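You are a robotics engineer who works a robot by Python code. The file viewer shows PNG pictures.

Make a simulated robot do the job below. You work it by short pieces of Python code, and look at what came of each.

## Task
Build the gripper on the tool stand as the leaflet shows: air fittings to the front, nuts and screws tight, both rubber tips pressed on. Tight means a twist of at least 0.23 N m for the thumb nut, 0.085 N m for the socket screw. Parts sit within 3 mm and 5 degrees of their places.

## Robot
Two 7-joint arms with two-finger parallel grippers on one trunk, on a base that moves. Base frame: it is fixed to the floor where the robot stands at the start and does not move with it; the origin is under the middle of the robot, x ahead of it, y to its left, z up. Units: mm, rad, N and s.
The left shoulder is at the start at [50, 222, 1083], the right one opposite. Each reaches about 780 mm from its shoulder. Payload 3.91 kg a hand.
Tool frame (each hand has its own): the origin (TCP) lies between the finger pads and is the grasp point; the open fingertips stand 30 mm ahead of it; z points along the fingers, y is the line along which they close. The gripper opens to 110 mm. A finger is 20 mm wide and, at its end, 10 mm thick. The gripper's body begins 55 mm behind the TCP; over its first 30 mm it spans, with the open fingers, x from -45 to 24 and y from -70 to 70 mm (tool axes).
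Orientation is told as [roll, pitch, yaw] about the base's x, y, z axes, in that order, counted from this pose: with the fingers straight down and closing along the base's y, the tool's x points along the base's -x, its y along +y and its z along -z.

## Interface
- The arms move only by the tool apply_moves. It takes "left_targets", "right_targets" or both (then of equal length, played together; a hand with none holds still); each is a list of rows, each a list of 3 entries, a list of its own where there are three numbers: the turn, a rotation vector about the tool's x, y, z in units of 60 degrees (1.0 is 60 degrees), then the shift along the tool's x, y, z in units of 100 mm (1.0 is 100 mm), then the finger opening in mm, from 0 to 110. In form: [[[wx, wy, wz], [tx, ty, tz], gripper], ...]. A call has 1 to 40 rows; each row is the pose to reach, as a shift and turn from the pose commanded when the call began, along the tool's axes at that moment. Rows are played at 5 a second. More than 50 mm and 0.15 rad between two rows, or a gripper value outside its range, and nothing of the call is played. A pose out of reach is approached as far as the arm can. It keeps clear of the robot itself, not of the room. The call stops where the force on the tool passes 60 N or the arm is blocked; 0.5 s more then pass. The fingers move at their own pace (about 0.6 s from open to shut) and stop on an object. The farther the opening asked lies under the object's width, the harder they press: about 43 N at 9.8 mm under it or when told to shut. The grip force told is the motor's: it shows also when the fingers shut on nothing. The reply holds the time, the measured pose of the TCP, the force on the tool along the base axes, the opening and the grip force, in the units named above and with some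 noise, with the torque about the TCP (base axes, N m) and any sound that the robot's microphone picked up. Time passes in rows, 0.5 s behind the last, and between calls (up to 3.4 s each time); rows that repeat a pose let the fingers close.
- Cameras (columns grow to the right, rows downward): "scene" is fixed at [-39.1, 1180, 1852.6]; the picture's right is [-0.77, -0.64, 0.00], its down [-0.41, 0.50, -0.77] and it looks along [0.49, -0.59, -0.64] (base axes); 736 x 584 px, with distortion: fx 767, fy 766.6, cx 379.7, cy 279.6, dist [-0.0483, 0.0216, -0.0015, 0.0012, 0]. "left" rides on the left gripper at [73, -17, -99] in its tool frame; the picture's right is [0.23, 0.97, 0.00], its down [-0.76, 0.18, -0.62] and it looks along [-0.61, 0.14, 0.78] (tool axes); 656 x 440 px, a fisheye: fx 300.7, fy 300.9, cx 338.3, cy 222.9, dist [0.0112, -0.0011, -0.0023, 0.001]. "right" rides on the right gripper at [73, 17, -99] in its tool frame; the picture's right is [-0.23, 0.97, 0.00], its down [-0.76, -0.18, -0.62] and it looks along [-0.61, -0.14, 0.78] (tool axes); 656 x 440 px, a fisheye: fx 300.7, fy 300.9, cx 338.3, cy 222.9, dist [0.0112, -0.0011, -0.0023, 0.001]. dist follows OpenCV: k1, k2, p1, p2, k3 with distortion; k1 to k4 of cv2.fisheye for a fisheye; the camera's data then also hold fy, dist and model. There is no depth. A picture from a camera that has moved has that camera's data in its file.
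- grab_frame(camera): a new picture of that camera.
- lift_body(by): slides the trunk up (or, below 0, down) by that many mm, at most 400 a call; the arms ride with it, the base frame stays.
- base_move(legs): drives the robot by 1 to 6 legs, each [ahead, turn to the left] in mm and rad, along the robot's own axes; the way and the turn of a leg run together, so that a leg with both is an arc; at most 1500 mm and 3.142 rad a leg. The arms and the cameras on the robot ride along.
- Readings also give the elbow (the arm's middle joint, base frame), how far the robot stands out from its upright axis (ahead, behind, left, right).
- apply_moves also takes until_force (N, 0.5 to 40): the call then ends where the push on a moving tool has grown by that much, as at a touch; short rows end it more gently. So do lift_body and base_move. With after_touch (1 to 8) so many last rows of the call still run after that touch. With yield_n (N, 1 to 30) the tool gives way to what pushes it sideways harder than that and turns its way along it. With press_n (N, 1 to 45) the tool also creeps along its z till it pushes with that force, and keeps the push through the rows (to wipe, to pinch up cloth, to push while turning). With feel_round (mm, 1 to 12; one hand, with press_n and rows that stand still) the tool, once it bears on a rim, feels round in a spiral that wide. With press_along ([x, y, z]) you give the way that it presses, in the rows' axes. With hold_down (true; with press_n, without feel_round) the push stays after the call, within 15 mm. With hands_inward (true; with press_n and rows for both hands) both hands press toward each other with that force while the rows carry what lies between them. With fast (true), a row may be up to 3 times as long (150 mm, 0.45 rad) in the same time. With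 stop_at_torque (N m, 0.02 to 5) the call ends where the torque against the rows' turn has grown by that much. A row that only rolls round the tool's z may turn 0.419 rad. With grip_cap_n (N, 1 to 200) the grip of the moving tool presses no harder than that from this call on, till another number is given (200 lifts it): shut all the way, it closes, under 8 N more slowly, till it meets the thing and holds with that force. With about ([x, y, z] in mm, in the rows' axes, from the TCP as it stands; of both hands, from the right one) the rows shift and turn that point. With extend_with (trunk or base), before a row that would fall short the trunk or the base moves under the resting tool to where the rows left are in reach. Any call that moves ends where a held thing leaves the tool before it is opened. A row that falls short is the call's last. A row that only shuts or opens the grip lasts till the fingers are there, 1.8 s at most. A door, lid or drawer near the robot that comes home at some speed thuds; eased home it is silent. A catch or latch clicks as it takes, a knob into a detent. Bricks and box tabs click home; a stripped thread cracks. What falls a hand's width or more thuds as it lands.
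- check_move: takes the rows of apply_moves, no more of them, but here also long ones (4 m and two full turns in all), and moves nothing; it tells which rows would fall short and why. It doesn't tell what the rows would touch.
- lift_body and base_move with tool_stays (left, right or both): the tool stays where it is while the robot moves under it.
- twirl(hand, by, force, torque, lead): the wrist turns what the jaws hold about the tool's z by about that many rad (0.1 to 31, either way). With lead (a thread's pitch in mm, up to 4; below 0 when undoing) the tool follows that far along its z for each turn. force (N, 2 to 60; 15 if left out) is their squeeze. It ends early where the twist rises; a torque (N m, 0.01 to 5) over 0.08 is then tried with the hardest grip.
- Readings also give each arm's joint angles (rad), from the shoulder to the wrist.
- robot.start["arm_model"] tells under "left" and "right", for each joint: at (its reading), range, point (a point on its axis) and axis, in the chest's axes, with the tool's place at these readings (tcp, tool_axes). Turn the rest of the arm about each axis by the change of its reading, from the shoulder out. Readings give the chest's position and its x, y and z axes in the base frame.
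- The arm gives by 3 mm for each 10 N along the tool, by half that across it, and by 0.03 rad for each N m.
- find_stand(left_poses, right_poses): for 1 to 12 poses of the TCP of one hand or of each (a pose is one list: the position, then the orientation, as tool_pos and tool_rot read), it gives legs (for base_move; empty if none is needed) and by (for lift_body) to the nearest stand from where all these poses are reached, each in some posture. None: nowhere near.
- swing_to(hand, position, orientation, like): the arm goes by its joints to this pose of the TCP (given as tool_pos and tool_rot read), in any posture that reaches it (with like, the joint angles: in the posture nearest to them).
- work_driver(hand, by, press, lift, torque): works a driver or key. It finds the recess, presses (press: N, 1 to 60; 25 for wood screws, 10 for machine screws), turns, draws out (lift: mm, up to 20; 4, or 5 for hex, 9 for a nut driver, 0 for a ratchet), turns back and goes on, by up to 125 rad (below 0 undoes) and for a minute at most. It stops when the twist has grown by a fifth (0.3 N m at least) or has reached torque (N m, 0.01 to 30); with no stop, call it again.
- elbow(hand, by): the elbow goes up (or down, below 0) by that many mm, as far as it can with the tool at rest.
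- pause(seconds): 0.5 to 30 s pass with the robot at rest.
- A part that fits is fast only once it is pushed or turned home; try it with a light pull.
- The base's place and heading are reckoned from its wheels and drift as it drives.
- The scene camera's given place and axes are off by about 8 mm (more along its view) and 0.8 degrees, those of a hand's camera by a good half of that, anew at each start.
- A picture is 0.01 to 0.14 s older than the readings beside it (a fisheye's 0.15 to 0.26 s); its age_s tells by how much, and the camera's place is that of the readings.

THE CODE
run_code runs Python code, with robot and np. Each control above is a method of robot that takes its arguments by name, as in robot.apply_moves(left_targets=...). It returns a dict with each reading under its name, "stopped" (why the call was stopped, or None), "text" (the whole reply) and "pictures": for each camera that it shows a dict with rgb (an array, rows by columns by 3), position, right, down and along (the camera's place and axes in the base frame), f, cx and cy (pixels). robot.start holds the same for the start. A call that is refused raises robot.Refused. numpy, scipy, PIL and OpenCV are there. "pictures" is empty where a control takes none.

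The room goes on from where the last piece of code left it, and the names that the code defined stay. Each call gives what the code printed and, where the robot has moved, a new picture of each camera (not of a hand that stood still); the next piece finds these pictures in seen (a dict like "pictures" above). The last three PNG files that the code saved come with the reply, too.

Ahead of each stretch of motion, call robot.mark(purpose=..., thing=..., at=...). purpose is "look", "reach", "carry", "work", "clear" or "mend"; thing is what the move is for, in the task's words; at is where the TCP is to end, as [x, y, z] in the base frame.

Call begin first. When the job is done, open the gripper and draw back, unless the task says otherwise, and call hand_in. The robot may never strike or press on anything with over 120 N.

Request:
begin()

```text
The code runs in /workdir/runs/start0.
clock: 0.0
left_tool_pos: [319.4, 246.4, 1188.2]
left_tool_rot: [-0.001, -0.001, 0.001]
left_wrist_force: [0.8, -0.8, 0.7]
left_wrist_torque: [0.0, 0.0, -0.04]
left_gripper_width: 110.1
left_finger_force: 0.0
left_joint angles: [-0.197, 2.346, 0.834, 1.78, -0.686, 1.81, -2.402]
left_elbow: [106.4, 425.5, 1294.8]
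right_tool_pos: [391.2, -101.5, 1155.5]
right_tool_rot: [-0.001, 0.001, -0.002]
right_wrist_force: [0.7, -0.2, 1.3]
right_wrist_torque: [0.0, 0.01, -0.03]
right_gripper_width: 110.1
right_finger_force: 0.0
right_joint angles: [2.166, 0.483, -1.485, 1.55, -1.025, 1.918, -1.953]
right_elbow: [274.9, -341.5, 1234.4]
trunk travel left (down, up): [-325.0, 157.0]
robot x, y, heading: [-1.2, -4.2, 0.0]
stands out: [436.0, 293.0, 499.0, 406.0]
chest position: [1.1, 0.3, 1083.7]
chest axes: [[1.0, 0.0, 0.0], [0.0, 1.0, 0.0], [0.0, 0.0, 1.0]]
at 0 s; pictures: scene, right, left
```

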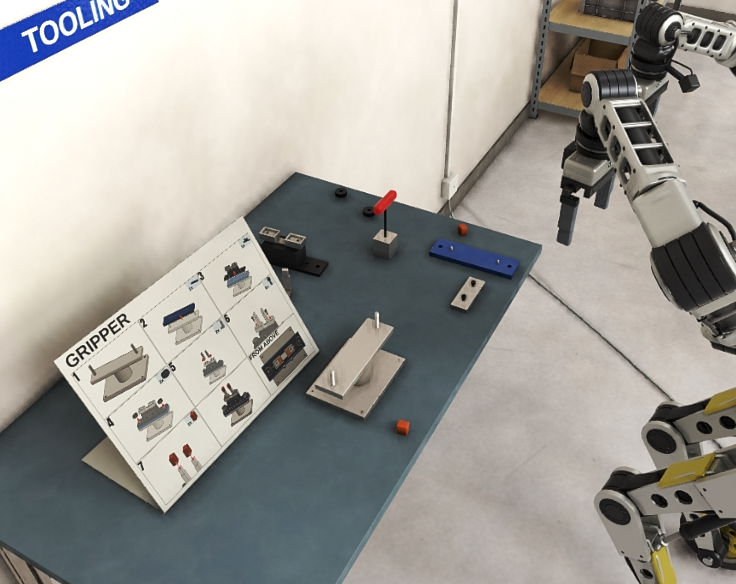

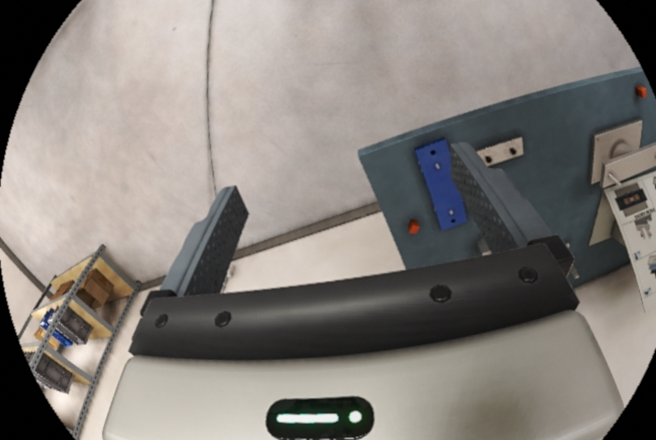

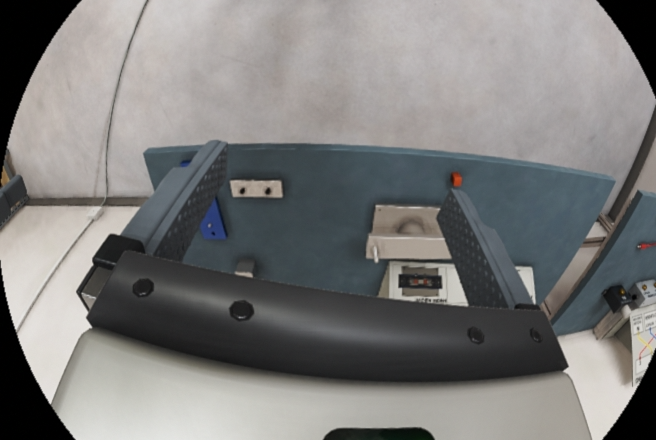

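```python
import numpy as np, cv2, os, json
from PIL import Image
print(os.getcwd())
s=robot.start
for k,v in s.items():
    if k not in('pictures','text'): print(k, v)
for c,p in s['pictures'].items():
    print(c,{k:(v if k!='rgb' else v.shape) for k,v in p.items()})
def crop(img,box,scale,name):
    im=Image.fromarray(img).crop(box)
    im=im.resize((int(im.width*scale),int(im.height*scale)),Image.LANCZOS)
    im.save(name)
sc=s['pictures']['scene']['rgb']
crop(sc,(40,200,340,520),4,'a.png')
crop(sc,(230,160,550,450),4,'b.png')
```

```text
/workdir/runs/start0
stopped None
clock 0.0
left_tool_pos [319.4, 246.4, 1188.2]
left_tool_rot [-0.001, -0.001, 0.001]
left_wrist_force [0.8, -0.8, 0.7]
left_wrist_torque [0.0, 0.0, -0.04]
left_gripper_width 110.1
left_finger_force 0.0
left_joint angles [-0.197, 2.346, 0.834, 1.78, -0.686, 1.81, -2.402]
left_elbow [106.4, 425.5, 1294.8]
right_tool_pos [391.2, -101.5, 1155.5]
right_tool_rot [-0.001, 0.001, -0.002]
right_wrist_force [0.7, -0.2, 1.3]
right_wrist_torque [0.0, 0.01, -0.03]
right_gripper_width 110.1
right_finger_force 0.0
right_joint angles [2.166, 0.483, -1.485, 1.55, -1.025, 1.918, -1.953]
right_elbow [274.9, -341.5, 1234.4]
trunk travel left (down, up) [-325.0, 157.0]
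robot x, y, heading [-1.2, -4.2, 0.0]
stands out [436.0, 293.0, 499.0, 406.0]
chest position [1.1, 0.3, 1083.7]
chest axes [[1.0, 0.0, 0.0], [0.0, 1.0, 0.0], [0.0, 0.0, 1.0]]
arm_model {'left': {'at': [-0.1974, 2.3459, 0.83357, 1.77954, -0.68626, 1.80921, -2.40122], 'range': [[-1.15192, 2.96706], [-0.40143, 2.56563], [-2.56563, 2.56563], [0.03491, 2.51327], [-2.86234, 2.86234], [-2.00713, 2.00713], [-3.00197, 3.00197]], 'point': [[50.0, 157.8, 0.0], [50.0, 222.2, 0.0], [62.3, 286.0, 61.3], [106.1, 424.5, 211.9], [178.1, 376.0, 248.7], [318.7, 247.7, 295.0], [318.7, 247.7, 240.0]], 'axis': [[0.0, -1.0, 0.0], [0.9806, 0.0, -0.1962], [-0.1373, -0.7144, -0.6862], [0.6317, 0.4704, -0.6162], [-0.718, 0.6548, -0.2362], [0.674, 0.7388, -0.0006], [0.0004, 0.0004, 1.0]], 'slides': [False, False, False, False, False, False, False], 'tcp': [318.7, 247.6, 105.0], 'tool_axes': [[-1.0, -0.0008, 0.0004], [-0.0008, 1.0, -0.0004], [-0.0004, -0.0004, -1.0]]}, 'right': {'at': [2.16595, 0.48433, -1.48528, 1.54933, -1.02398, 1.91881, -1.95337], 'range': [[-1.15192, 2.96706], [-0.40143, 2.56563], [-2.56563, 2.56563], [0.03491, 2.51327], [-2.86234, 2.86234], [-2.00713, 2.00713], [-3.00197, 3.00197]], 'point': [[50.0, -157.8, 0.0], [50.0, -222.2, 0.0], [115.4, -263.8, 44.3], [274.8, -343.2, 154.3], [321.7, -272.5, 195.5], [390.6, -101.8, 262.4], [390.7, -101.8, 207.4]], 'axis': [[0.0, -1.0, 0.0], [0.5607, 0.0, -0.828], [0.7328, -0.4656, 0.4962], [-0.5916, -0.0757, 0.8027], [0.3518, 0.8715, 0.3415], [-0.9272, 0.3745, -0.0004], [0.0005, 0.0003, -1.0]], 'slides': [False, False, False, False, False, False, False], 'tcp': [390.7, -101.8, 72.4], 'tool_axes': [[-1.0, 0.0013, -0.0005], [0.0013, 1.0, 0.0003], [0.0005, 0.0003, -1.0]]}}
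scene {'position': array([ -39.1, 1180. , 1852.6]), 'right': array([-0.7712, -0.6366,  0.    ]), 'down': array([-0.4087,  0.4952, -0.7666]), 'along': array([ 0.488 , -0.5912, -0.6421]), 'f': 767.0, 'cx': 379.7, 'cy': 279.6, 'fy': 766.6, 'dist': array([-0.0483,  0.0216, -0.0015,  0.0012,  0.    ]), 'model': 'radial', 'age_s': 0.022, 'rgb': (584, 736, 3)}
right {'position': array([ 317.3,  -83.4, 1252.7]), 'right': array([2.301e-01, 9.731e-01, 8.000e-04]), 'down': array([ 0.7611, -0.1805,  0.623 ]), 'along': array([ 0.6063, -0.1427, -0.7823]), 'f': 300.7, 'cx': 338.3, 'cy': 222.9, 'fy': 300.9, 'dist': array([ 0.0112, -0.0011, -0.0023,  0.001 ]), 'model': 'fisheye', 'age_s': 0.206, 'rgb': (440, 656, 3)}
left {'position': array([ 243.9,  232.3, 1287.3]), 'right': array([-0.2284,  0.9736, -0.0018]), 'down': array([0.7614, 0.1799, 0.6228]), 'along': array([ 0.6067,  0.1408, -0.7823]), 'f': 300.7, 'cx': 338.3, 'cy': 222.9, 'fy': 300.9, 'dist': array([ 0.0112, -0.0011, -0.0023,  0.001 ]), 'model': 'fisheye', 'age_s': 0.195, 'rgb': (440, 656, 3)}
at 0 s; pictures: a.png, b.png
```

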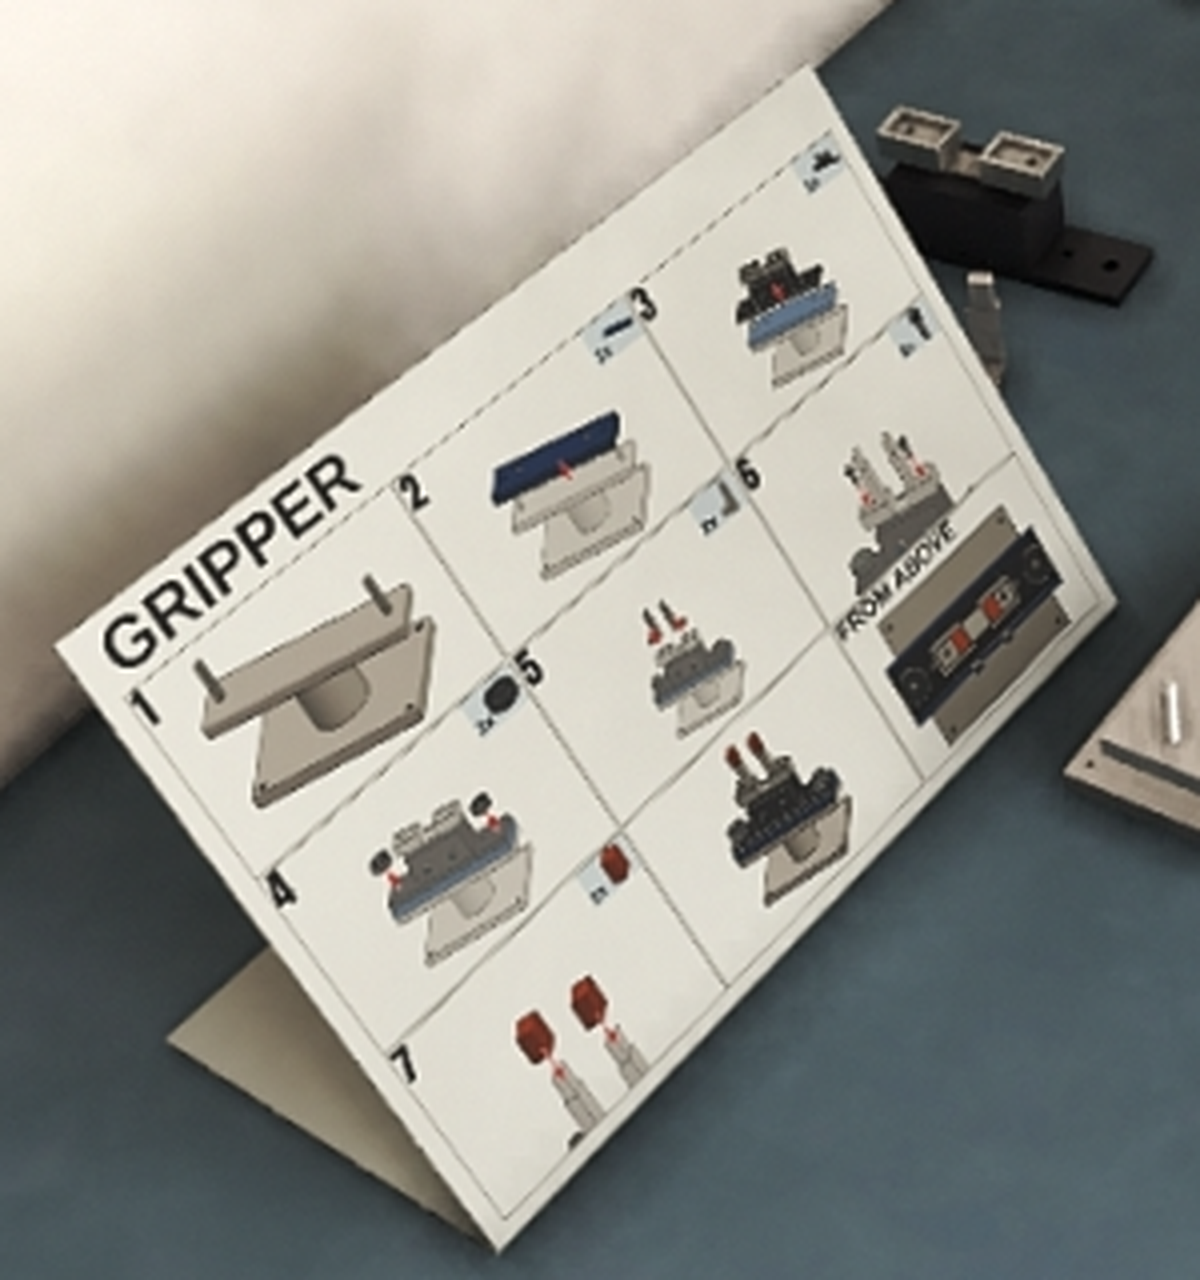

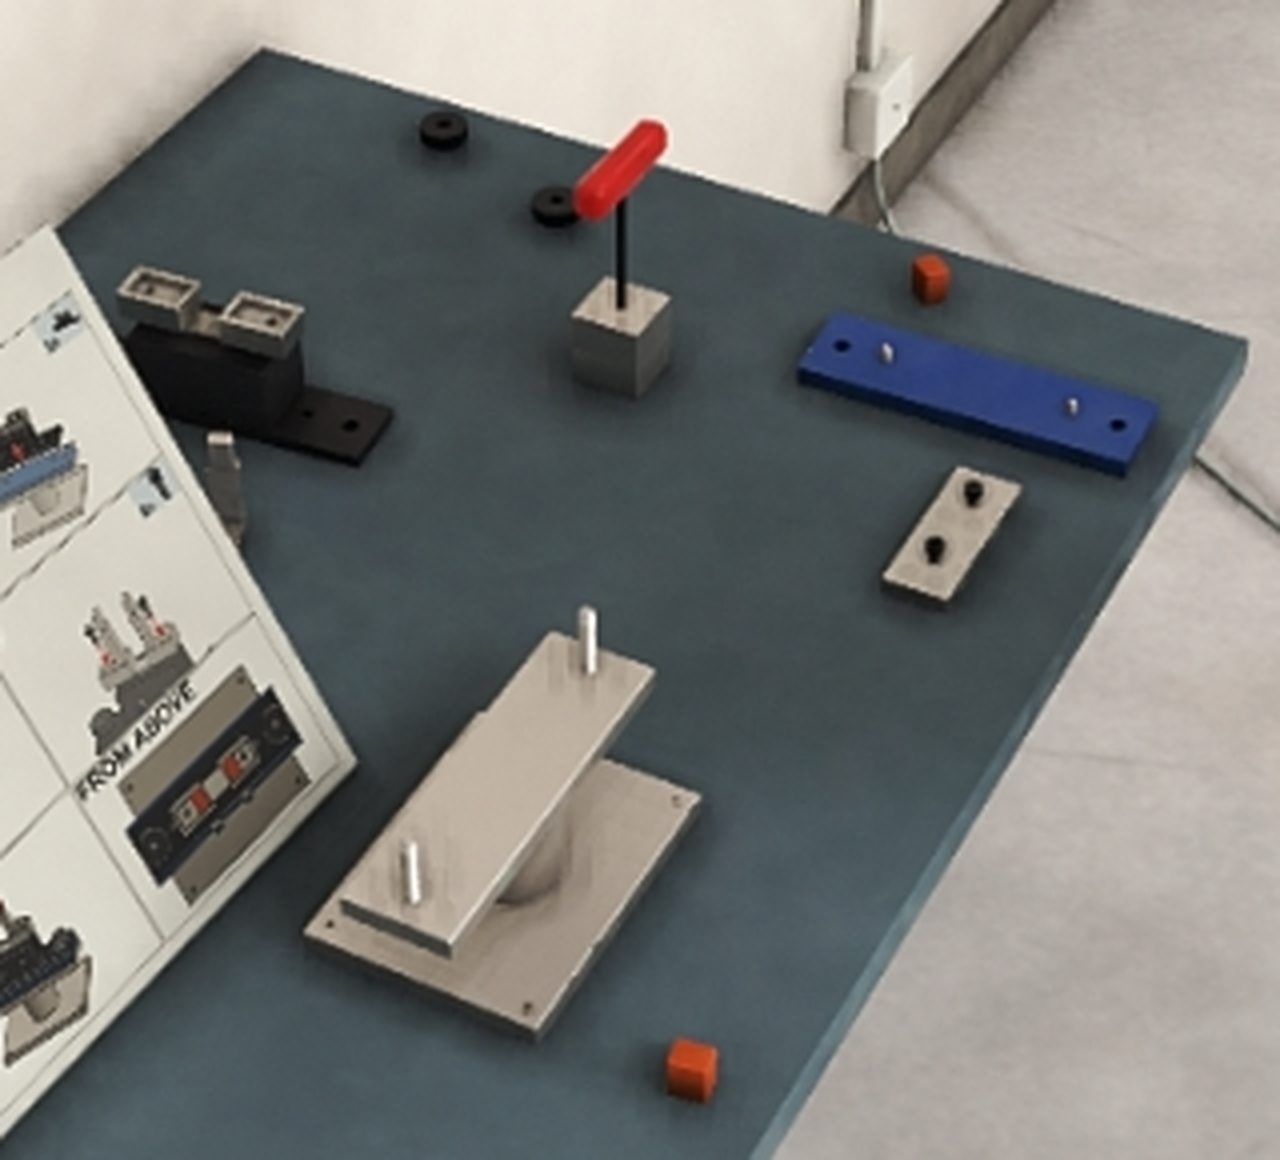

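```python
from scipy.spatial.transform import Rotation as Rot
from scipy.optimize import least_squares
def grab(cam,n=1):
    ps=[]
    for i in range(n):
        r=robot.grab_frame(camera=cam)
        p=r['pictures'][cam] if 'pictures' in r else r
        ps.append(p)
    p=dict(ps[-1]); p['rgb']=np.clip(np.mean([q['rgb'].astype(float) for q in ps],0),0,255).astype(np.uint8)
    return p
r=robot.grab_frame(camera='scene'); print(r.keys()); print(r['text'])
S0=grab('scene',12); L0=grab('left',8); R0=grab('right',8)
src=np.float32([[53.5,361],[243,216],[319,351],[164.5,513]])
W,H=1500,1200
M=cv2.getPerspectiveTransform(src,np.float32([[0,0],[W,0],[W,H],[0,H]]))
Image.fromarray(cv2.warpPerspective(S0['rgb'],M,(W,H),flags=cv2.INTER_CUBIC)).save('a.png')
crop(L0['rgb'],(130,120,560,330),3,'b.png')
crop(R0['rgb'],(340,50,656,320),4,'c.png')
```

```text
dict_keys(['stopped', 'text', 'taken', 'pictures'])
taken
at 0 s; pictures: a.png, b.png, c.png
```

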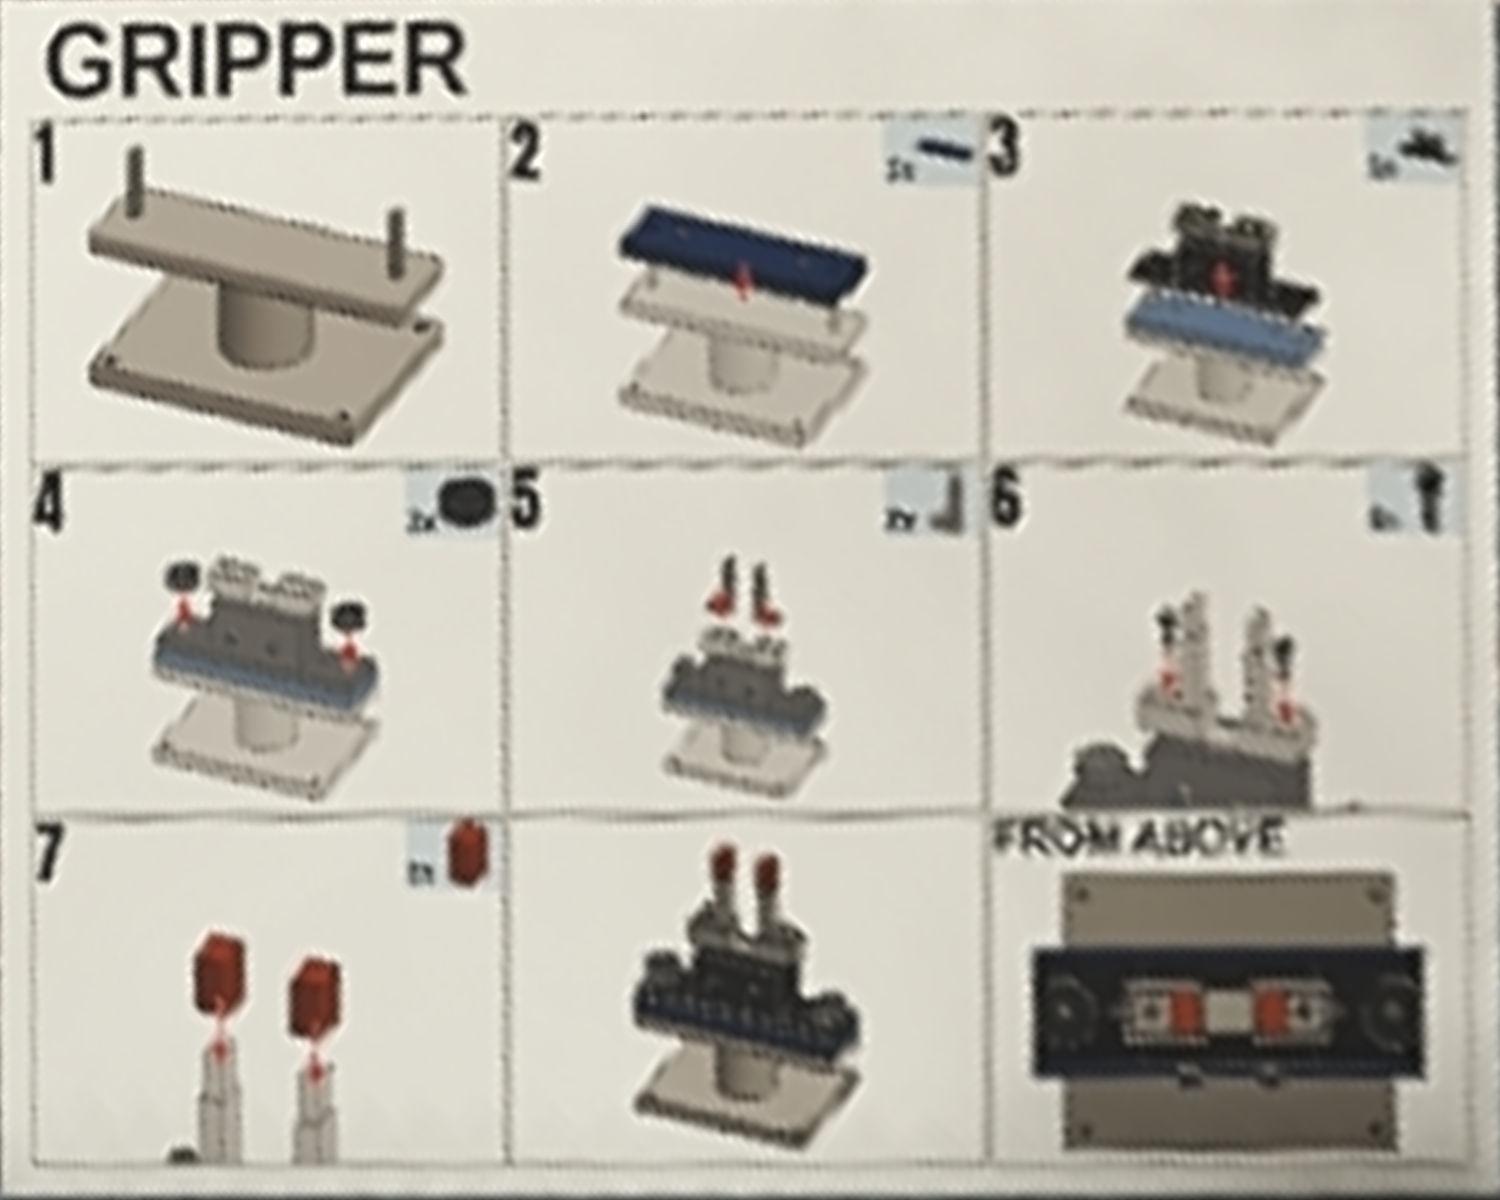

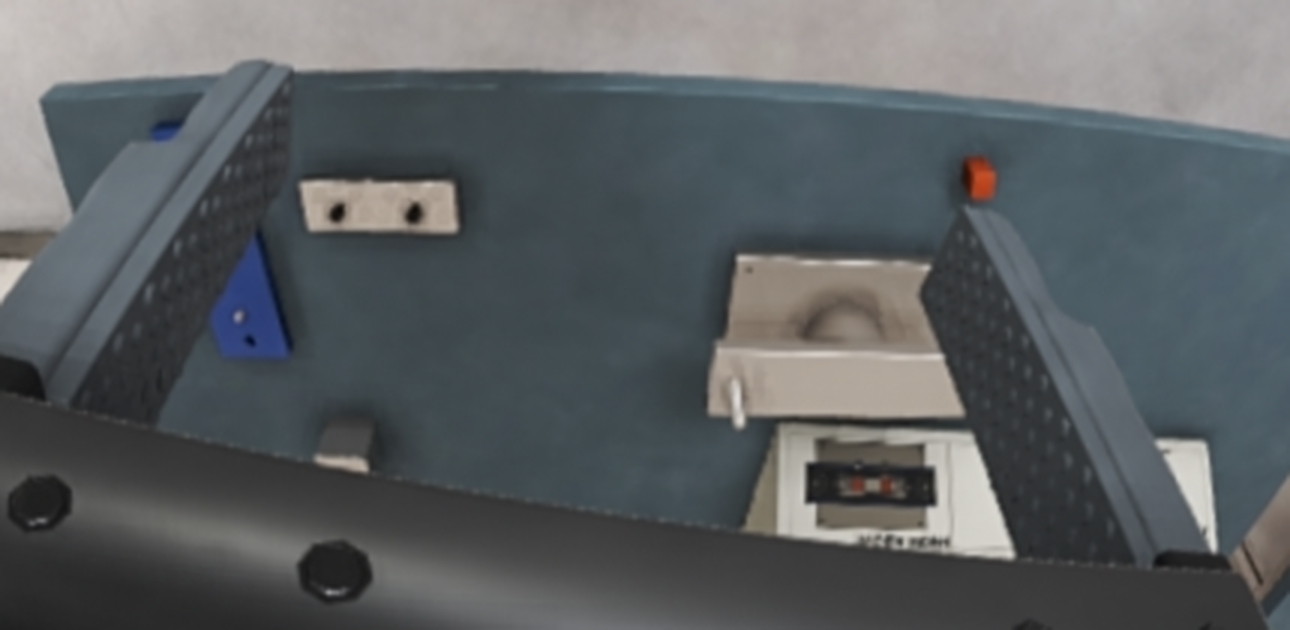

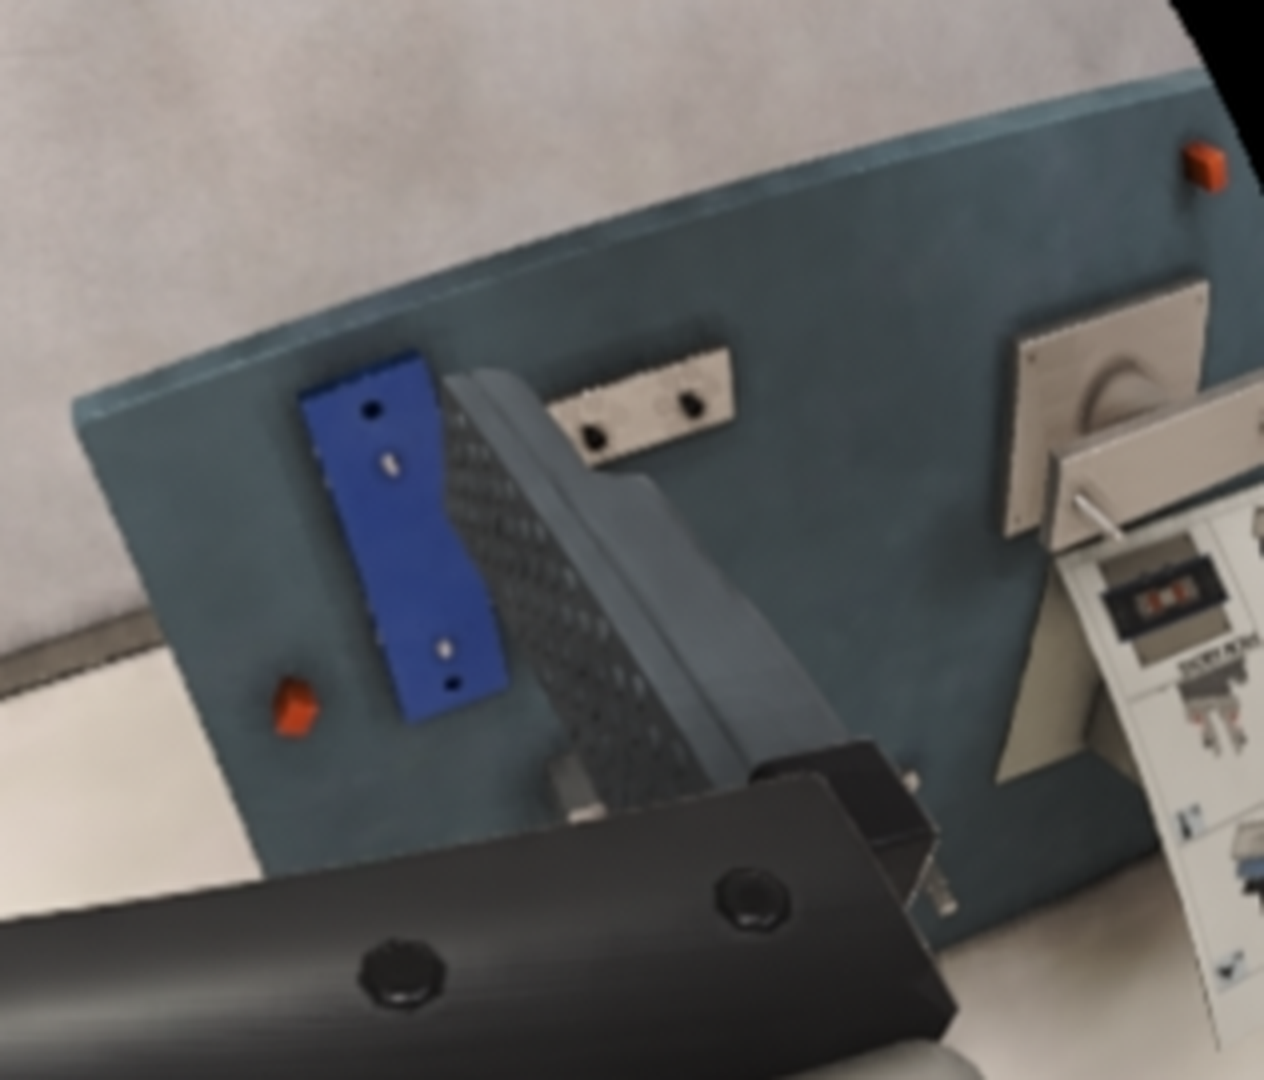

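```python
def camR(p):
    R=np.array([p['right'],p['down'],p['along']],float)
    U,_,Vt=np.linalg.svd(R); return U@Vt
def Kof(p): return np.array([[p['f'],0,p['cx']],[0,p['fy'],p['cy']],[0,0,1.]])
def ray(p,uv):
    uv=np.array(uv,float).reshape(-1,1,2)
    if p['model']=='fisheye':
        xd=(uv[:,0,0]-p['cx'])/p['f']; yd=(uv[:,0,1]-p['cy'])/p['fy']
        td=np.hypot(xd,yd); th=td.copy(); k=p['dist']
        for i in range(20):
            th=td/(1+k[0]*th**2+k[1]*th**4+k[2]*th**6+k[3]*th**8)
        s=np.sin(th)/np.maximum(td,1e-9)
        d=np.stack([xd*s,yd*s,np.cos(th)],1)
    else:
        n=cv2.undistortPoints(uv,Kof(p),np.array(p['dist'])).reshape(-1,2)
        d=np.c_[n,np.ones(len(n))]; d/=np.linalg.norm(d,axis=1)[:,None]
    d=d@camR(p)
    return d[0] if len(d)==1 else d
def proj(p,X):
    X=np.array(X,float); one=X.ndim==1; X=X.reshape(-1,3)
    c=(X-p['position'])@camR(p).T
    k=p['dist']
    if p['model']=='fisheye':
        r=np.hypot(c[:,0],c[:,1]); th=np.arctan2(r,c[:,2])
        td=th*(1+k[0]*th**2+k[1]*th**4+k[2]*th**6+k[3]*th**8)
        u=np.c_[p['f']*td*c[:,0]/np.maximum(r,1e-9)+p['cx'],p['fy']*td*c[:,1]/np.maximum(r,1e-9)+p['cy']]
    else:
        x=c[:,0]/c[:,2];y=c[:,1]/c[:,2];r2=x*x+y*y
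        f=1+k[0]*r2+k[1]*r2**2+k[4]*r2**3
        xd=x*f+2*k[2]*x*y+k[3]*(r2+2*x*x); yd=y*f+k[2]*(r2+2*y*y)+2*k[3]*x*y
        u=np.c_[p['f']*xd+p['cx'],p['fy']*yd+p['cy']]
    return u[0] if one else u
def onz(p,uv,z):
    d=ray(p,uv); o=np.array(p['position'])
    if d.ndim==1: return o+d*(z-o[2])/d[2]
    return o+d*((z-o[2])/d[:,2])[:,None]
def tri(obs):
    A=np.zeros((3,3));b=np.zeros(3)
    for p,uv in obs:
        d=ray(p,uv);P=np.eye(3)-np.outer(d,d);A+=P;b+=P@p['position']
    X=np.linalg.solve(A,b)
    return X,[np.round(proj(p,X)-uv,1) for p,uv in obs]
np.set_printoptions(precision=1,suppress=True,linewidth=160)
def zb(x,y): return (230+x/4-0.5,160+y/4-0.5)
def zl(x,y): return (130+x/3-0.5,120+y/3-0.5)
def zr(x,y): return (340+x/4-0.5,50+y/4-0.5)
pts={
'tablecorner':[(S0,zb(1247,340)),(L0,zl(42,100)),(R0,zr(75,420))],
'tip1':[(S0,zb(692,1070)),(L0,zl(980,178)),(R0,zr(1206,167))],
'tip2':[(S0,zb(931,279)),(R0,zr(296,708))],
'screwA':[(S0,zb(974,491)),(L0,zl(337,213)),(R0,zr(595,439))],
'screwB':[(S0,zb(935,547)),(L0,zl(414,213)),(R0,zr(693,406))],
'holeFar':[(S0,zb(842,345)),(L0,zl(250,341)),(R0,zr(453,684))],
'holeNear':[(S0,zb(1118,425)),(R0,zr(372,410))],
'studRtop':[(S0,zb(588,610)),(L0,zl(739,424)),(R0,zr(1120,536))],
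'studRbot':[(S0,zb(591,672)),(L0,zl(734,381)),(R0,zr(1078,499))],
'basecorner':[(S0,zb(702,796)),(L0,zl(737,256)),(R0,zr(1020,342))],
'leafcorner':[(S0,zb(357,764)),(L0,zl(779,424)),(R0,zr(1056,560))],
}
for k,o in pts.items(): print(k,*tri(o))
```

```text
tablecorner [ 538.4 -100.1  808.3] [array([4.1, 4. ]), array([-0.5,  3. ]), array([1. , 3.9])]
tip1 [463.  507.7 816.6] [array([1.1, 2.3]), array([-2.5,  3.6]), array([ 0.8, -1.9])]
tip2 [707.2 -25.1 816.8] [array([1.8, 2.9]), array([0.4, 4. ])]
screwA [578.1 119.8 822.1] [array([2.6, 3.4]), array([-0.8,  3.2]), array([0.2, 1.5])]
screwB [568.7 168.9 821.7] [array([2.6, 3.6]), array([-1.1,  3.6]), array([0.3, 1.1])]
holeFar [710.   54.5 813.2] [array([2.4, 3.7]), array([-0.2,  2.2]), array([-0.2,  2.5])]
holeNear [553.2  20.6 820. ] [array([2.3, 2.3]), array([0.9, 4.2])]
studRtop [619.6 387.1 903.5] [array([1.4, 3.6]), array([-2. ,  2.6]), array([0.8, 0.6])]
studRbot [618.5 387.2 867.3] [array([1.1, 2.7]), array([-1.7,  3. ]), array([ 0.4, -0.7])]
basecorner [559.2 375.6 813.8] [array([1.8, 3. ]), array([-1.7,  3.1]), array([ 0.6, -0.2])]
leafcorner [706.9 457.5 806. ] [array([0.6, 2.2]), array([-1.7,  2.2]), array([ 0.5, -0.9])]
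at 0 s; pictures: none, as the robot has not moved
```

```python
np.set_printoptions(precision=4,suppress=True,linewidth=160)
for c in ['left','right']:
    for i in range(4):
        p=grab(c); print(c,p['position'],p['right'],p['along'])
np.set_printoptions(precision=1,suppress=True,linewidth=160)
def zoom(p,box,scale,name,gamma=1.0,marks=None,grid=True):
    img=p['rgb'] if isinstance(p,dict) else p
    x0,y0,x1,y1=[int(v) for v in box]
    M=np.float32([[scale,0,-(x0-0.5)*scale-0.5],[0,scale,-(y0-0.5)*scale-0.5]])
    im=cv2.warpAffine(img,M,(int((x1-x0)*scale),int((y1-y0)*scale)),flags=cv2.INTER_CUBIC)
    if gamma!=1: im=(255*(im/255.)**gamma).astype(np.uint8)
    im=np.ascontiguousarray(im)
    f=lambda u,v:(int(round((u-x0+0.5)*scale-0.5)),int(round((v-y0+0.5)*scale-0.5)))
    if grid:
        st=10 if scale>=5 else 20
        for u in range((x0//st+1)*st,x1,st):
            a=f(u,y0); cv2.line(im,(a[0],0),(a[0],8),(255,255,0),1); cv2.putText(im,str(u),(a[0]-12,20),0,0.38,(255,255,0),1)
        for v in range((y0//st+1)*st,y1,st):
            a=f(x0,v); cv2.line(im,(0,a[1]),(8,a[1]),(255,255,0),1); cv2.putText(im,str(v),(10,a[1]+4),0,0.38,(255,255,0),1)
    if marks is not None:
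        for u,v in np.array(marks).reshape(-1,2):
            cv2.drawMarker(im,f(u,v),(0,255,0),cv2.MARKER_CROSS,9,1)
    if name: Image.fromarray(im).save(name)
    return im
zoom(S0,(240,170,420,310),7,'a.png',0.6)
zoom(S0,(530,0,736,584),2.2,'b.png',0.8)
zoom(R0,(460,200,656,330),6,'c.png',0.7)
for uv in [(615,505),(660,437),(598,497),(644,430)]:
    d=ray(S0,uv);o=S0['position']
    print(uv,[o+d*(y-o[1])/d[1] for y in (-100,0,100)])
```

```text
left [ 243.9  232.3 1287.3] [-0.2284  0.9736 -0.0018] [ 0.6067  0.1408 -0.7823]
left [ 243.9  232.3 1287.3] [-0.2284  0.9736 -0.0018] [ 0.6067  0.1408 -0.7823]
left [ 243.9  232.3 1287.3] [-0.2284  0.9736 -0.0018] [ 0.6067  0.1408 -0.7823]
left [ 243.9  232.3 1287.3] [-0.2284  0.9736 -0.0018] [ 0.6067  0.1408 -0.7823]
right [ 317.3  -83.4 1252.7] [0.2301 0.9731 0.0008] [ 0.6063 -0.1427 -0.7823]
right [ 317.3  -83.4 1252.7] [0.2301 0.9731 0.0008] [ 0.6063 -0.1427 -0.7823]
right [ 317.3  -83.4 1252.7] [0.2301 0.9731 0.0008] [ 0.6063 -0.1427 -0.7823]
right [ 317.3  -83.4 1252.7] [0.2301 0.9731 0.0008] [ 0.6063 -0.1427 -0.7823]
(615, 505) [array([ 217.1, -100. ,  116.2]), array([197.1,   0. , 251.9]), array([177.1, 100. , 387.5])]
(660, 437) [array([ 172.5, -100. ,  434.5]), array([155.9,   0. , 545.3]), array([139.4, 100. , 656. ])]
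(598, 497) [array([ 264.9, -100. ,  108.2]), array([241.2,   0. , 244.4]), array([217.4, 100. , 380.7])]
(644, 430) [array([ 211.4, -100. ,  429.7]), array([191.8,   0. , 540.9]), array([172.2, 100. , 652. ])]
at 0 s; pictures: a.png, b.png, c.png
```

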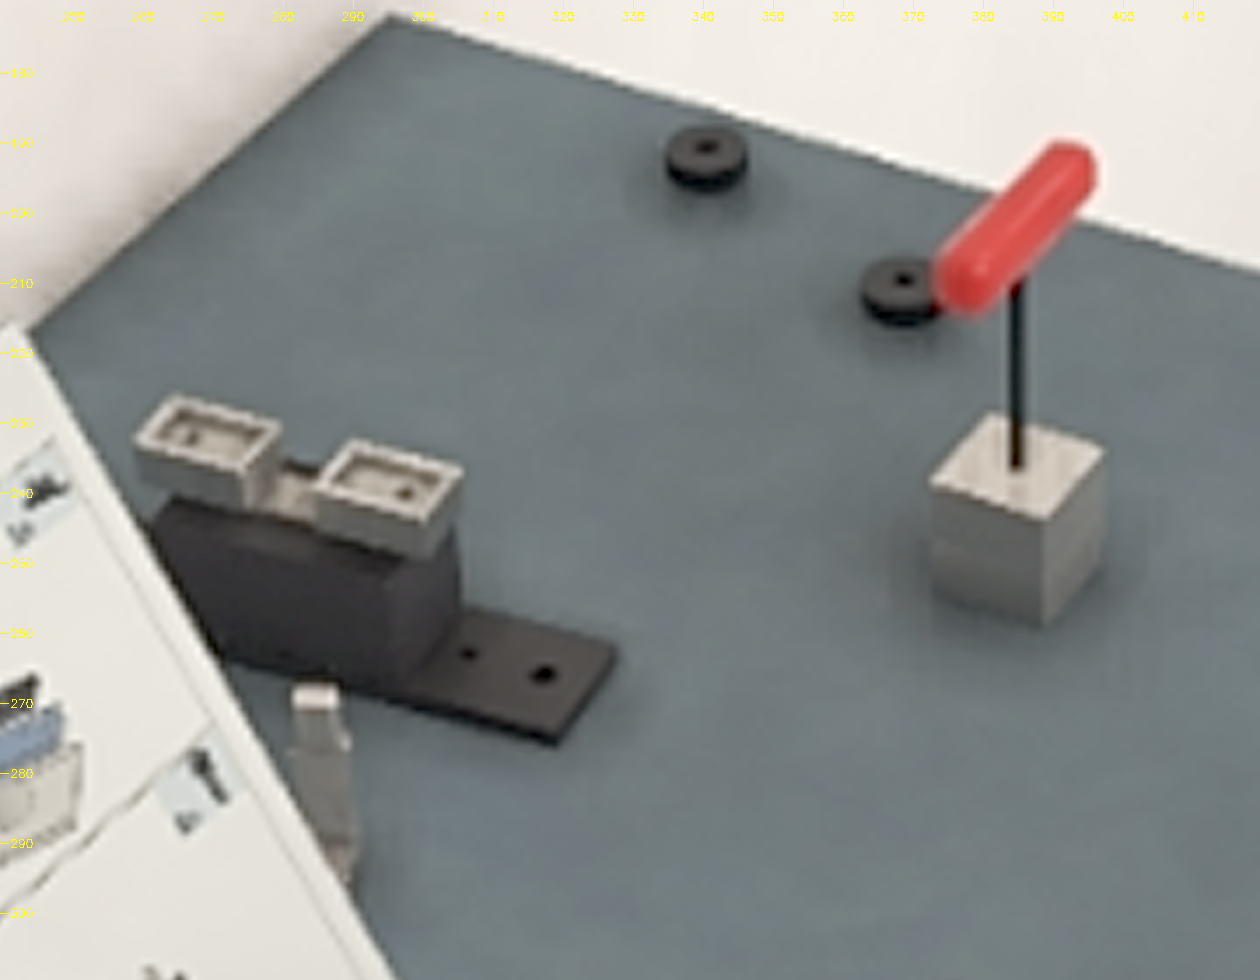

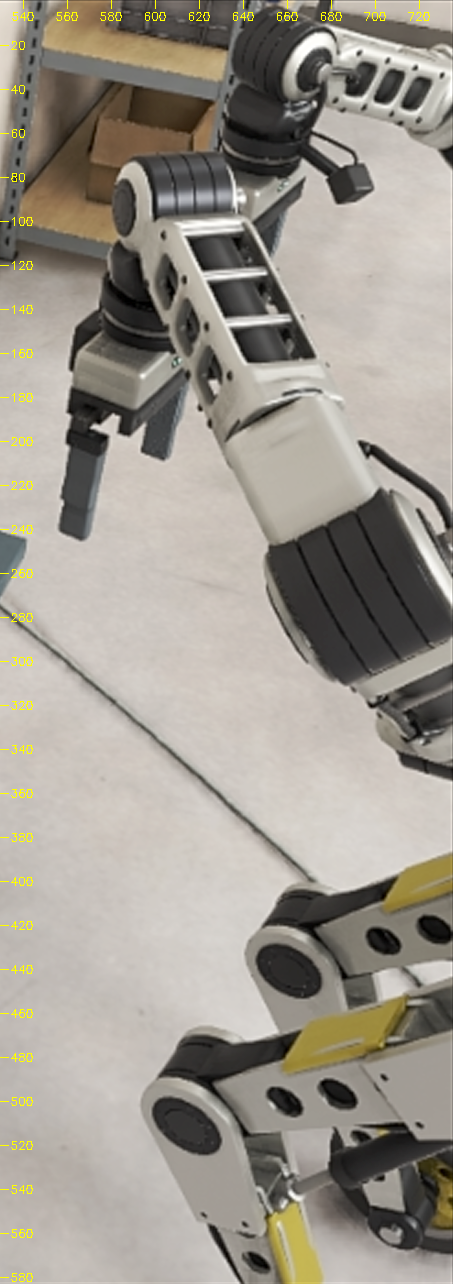

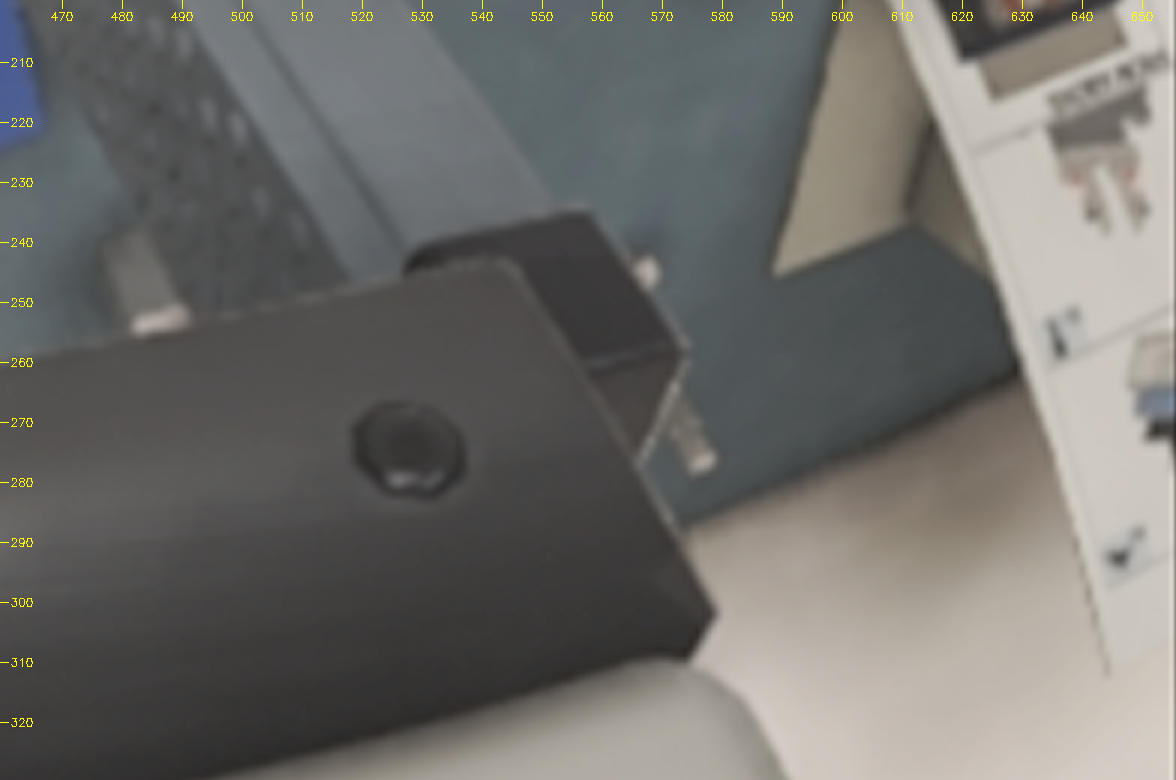

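```python
CAL={'scene':np.zeros(6),'left':np.zeros(6),'right':np.zeros(6)}
SIG={'scene':np.array([.008,.008,.008,5,5,8]),'left':np.array([.005,.005,.005,3,3,3]),'right':np.array([.005,.005,.005,3,3,3])}
def fix(p,cam,d=None):
    d=CAL[cam] if d is None else d
    R=camR(p); q=dict(p)
    q['position']=np.array(p['position'])+R.T@d[3:]
    R2=Rot.from_rotvec(d[:3]).as_matrix().T@R
    q['right'],q['down'],q['along']=R2
    return q
S0['cam']='scene';L0['cam']='left';R0['cam']='right'
tips=[[319.4+a,246.4+b,1158.2] for a in(-10,10) for b in(55,65,-55,-65)]
zoom(S0,(545,180,625,255),12,'a.png',0.7,proj(S0,tips))
zoom(L0,(170,120,260,200),10,'b.png',0.7,proj(L0,tips))
zoom(L0,(420,170,510,250),10,'c.png',0.7,proj(L0,tips))
```

```text
at 0 s; pictures: a.png, b.png, c.png
```

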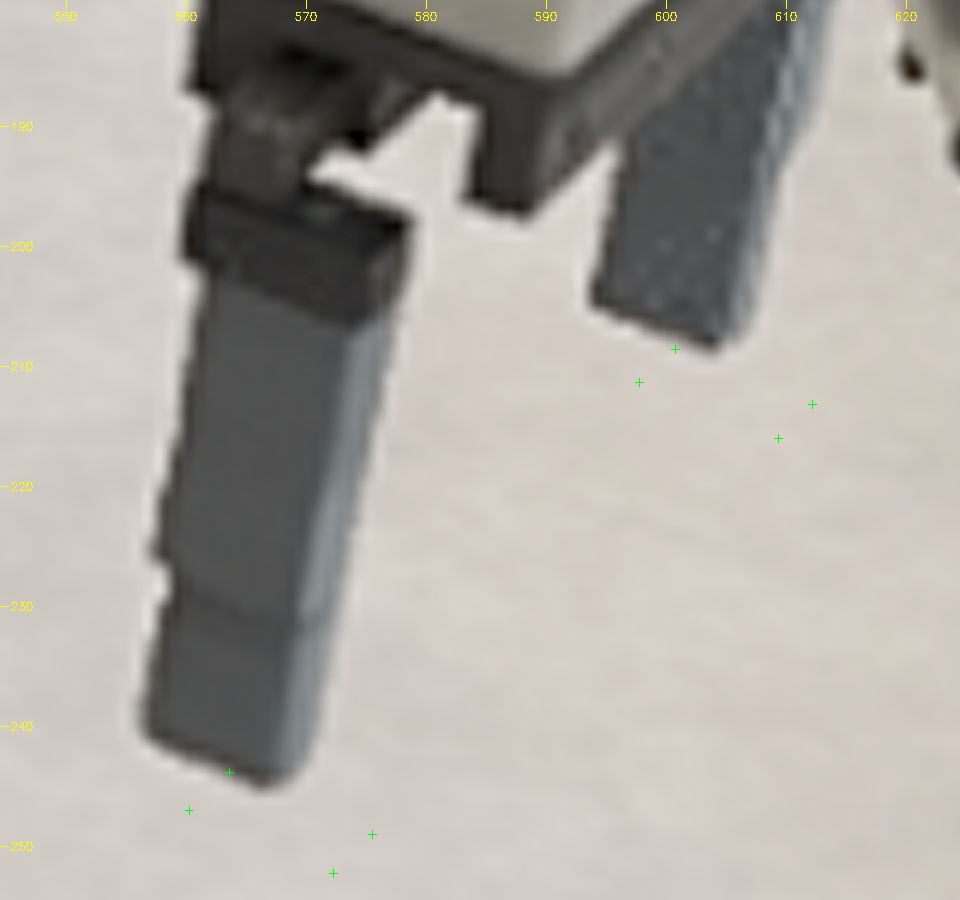

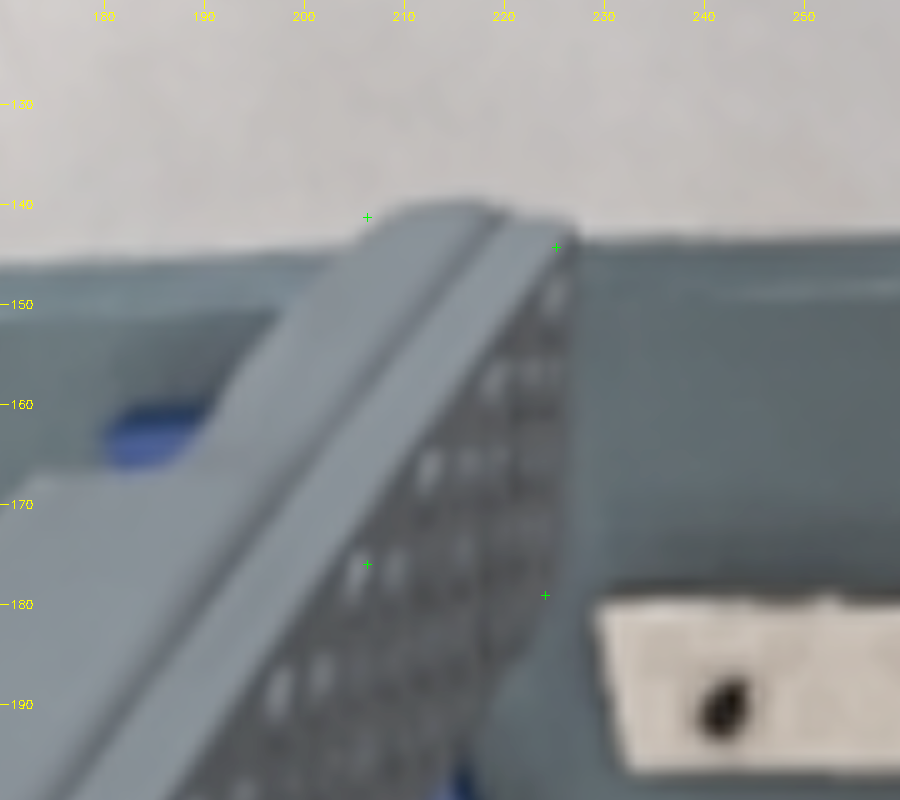

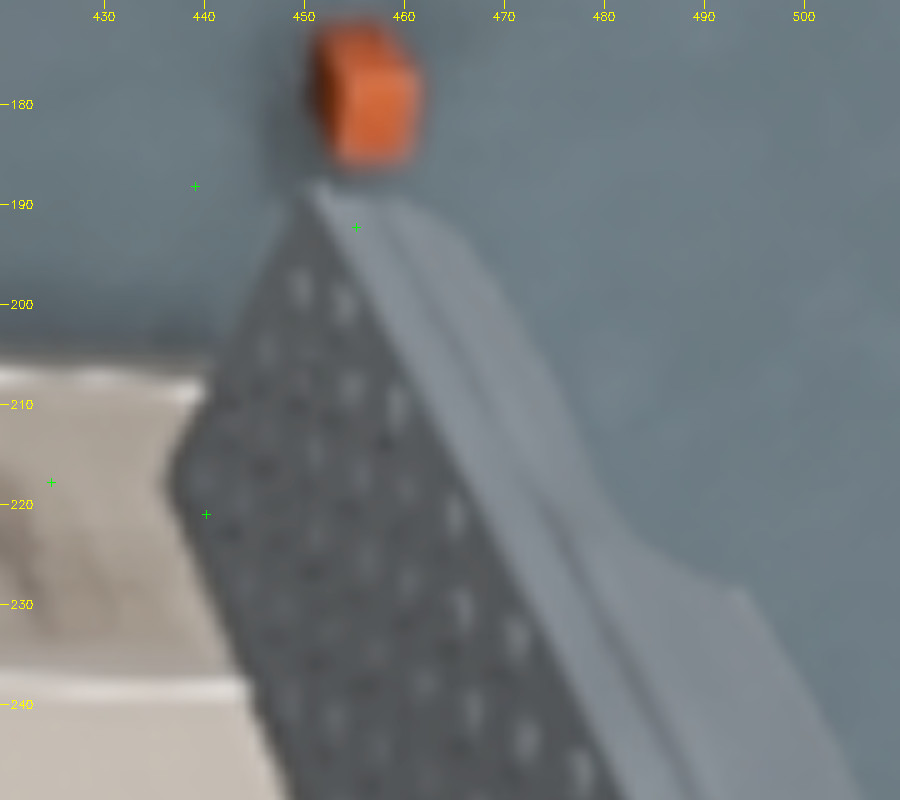

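```python
def BA(pts,known,cams=('scene','left','right'),extra=None,verbose=True):
    names=list(pts); X0=np.array([tri([(fix(p,p['cam']),uv) for p,uv in pts[n]])[0] for n in names])
    x0=np.r_[np.concatenate([CAL[c] for c in cams]),X0.ravel()]
    nc=6*len(cams)
    def res(x):
        cal=dict(CAL); cal.update({c:x[6*i:6*i+6] for i,c in enumerate(cams)})
        X=dict(zip(names,x[nc:].reshape(-1,3))); r=[]; cache={}
        def F(p):
            if id(p) not in cache: cache[id(p)]=fix(p,p['cam'],cal[p['cam']])
            return cache[id(p)]
        for n in names:
            for p,uv in pts[n]: r+=list((proj(F(p),X[n])-uv)/0.6)
        for p,P,uv,sg in known: r+=list((proj(F(p),P)-uv)/sg)
        for c in cams: r+=list(cal[c]/SIG[c])
        if extra: r+=list(extra(X))
        return np.array(r)
    o=least_squares(res,x0,x_scale=np.r_[np.concatenate([SIG[c] for c in cams]),np.ones(X0.size)*3])
    for i,c in enumerate(cams): CAL[c]=o.x[6*i:6*i+6]
    X=dict(zip(names,o.x[nc:].reshape(-1,3)))
    if verbose:
        for c in cams: print(c,np.degrees(CAL[c][:3]).round(2).tolist(),CAL[c][3:])
        for n in names: print(n,X[n],[np.round(proj(fix(p,p['cam']),X[n])-uv,1).tolist() for p,uv in pts[n]])
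        for p,P,uv,sg in known: print('known',p['cam'],proj(fix(p,p['cam']),P)-uv)
    return X
known=[(S0,[329.4,191.4,1158.2],(593.5,204.7),1),(S0,[309.4,191.4,1158.2],(604.5,209),1),
(S0,[329.4,311.4,1158.2],(556,241),1.5),(S0,[309.4,311.4,1158.2],(567.3,245.7),1.5),
(L0,[309.4,191.4,1158.2],(227.3,141.5),3),(L0,[309.4,301.4,1158.2],(450.5,188),3),(L0,[329.4,301.4,1158.2],(436,218),3)]
ex=lambda X:[(X['holeFar'][2]-X['holeNear'][2])/.5,(X['screwA'][2]-X['screwB'][2])/.5,(X['tip1'][2]-X['tip2'][2])/1,(X['studRtop'][0]-X['studRbot'][0])/.5,(X['studRtop'][1]-X['studRbot'][1])/.5]
X=BA(pts,known,extra=ex)
def topview(p,z,xr,yr,res,name,gamma=0.8,marks=None,step=50):
    # picture: up = +x, left = +y
    xs=np.arange(xr[1],xr[0],-res); ys=np.arange(yr[1],yr[0],-res)
    YY,XX=np.meshgrid(ys,xs)
    uv=proj(p,np.c_[XX.ravel(),YY.ravel(),np.full(XX.size,z)]).astype(np.float32)
    im=cv2.remap(p['rgb'],uv[:,0].reshape(XX.shape),uv[:,1].reshape(XX.shape),cv2.INTER_CUBIC)
    im=np.ascontiguousarray((255*(im/255.)**gamma).astype(np.uint8))
    f=lambda x,y:(int(round((yr[1]-y)/res)),int(round((xr[1]-x)/res)))
    for x in range(int(np.ceil(xr[0]/step))*step,int(xr[1]),step):
        a=f(x,yr[1]);cv2.line(im,(0,a[1]),(8,a[1]),(255,255,0),1);cv2.putText(im,str(x),(10,a[1]+4),0,0.38,(255,255,0),1)
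    for y in range(int(np.ceil(yr[0]/step))*step,int(yr[1]),step):
        a=f(xr[1],y);cv2.line(im,(a[0],0),(a[0],8),(255,255,0),1);cv2.putText(im,str(y),(a[0]-12,20),0,0.38,(255,255,0),1)
    if marks is not None:
        for m in marks: cv2.drawMarker(im,f(m[0],m[1]),(0,255,0),cv2.MARKER_CROSS,9,1)
    if name: Image.fromarray(im).save(name)
    return im
Sf=fix(S0,'scene')
topview(Sf,803,(300,1200),(-200,1000),1,'a.png')
```

```text
scene [-0.36, 0.37, 0.69] [-0.7 -1.   3.8]
left [-0.11, 0.01, 0.22] [-3.6 -0.4  5.3]
right [0.02, 0.13, -0.57] [-2.2  0.9 -1.1]
tablecorner [ 535.7 -102.5  800.4] [[0.3, 0.4], [-0.1, -0.3], [0.2, 0.6]]
tip1 [460.3 506.9 813.1] [[-0.1, -0.1], [-0.3, 0.2], [0.3, -0.5]]
tip2 [698.6 -25.3 813.3] [[-0.2, 0.1], [-0.1, -0.1]]
screwA [574.  119.1 818.7] [[-0.1, -0.1], [0.1, 0.1], [-0.2, -0.1]]
screwB [564.5 168.1 818.6] [[0.2, 0.1], [-0.0, 0.4], [-0.0, -0.1]]
holeFar [702.7  54.5 812.7] [[0.1, 0.0], [0.2, -0.2], [-0.1, 0.3]]
holeNear [547.4  19.7 812.7] [[-0.1, -0.1], [0.0, -0.1]]
studRtop [614.1 384.8 902.4] [[0.4, 0.5], [0.1, -0.2], [0.3, 0.6]]
studRbot [614.  384.9 865.5] [[-0.2, -0.3], [-0.0, 0.3], [-0.4, -0.4]]
basecorner [555.7 374.2 810.9] [[0.1, 0.1], [0.1, 0.0], [-0.0, 0.1]]
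leafcorner [701.5 454.9 805.2] [[-0.3, -0.4], [0.0, -0.2], [-0.0, -0.4]]
known scene [-0.6 -0.2]
known scene [-0.   0.1]
known scene [-0.2 -0.3]
known scene [0.5 0.1]
known left [0.5 0.2]
known left [-1.6 -1. ]
known left [-2.3 -0.6]
at 0 s; pictures: a.png
```

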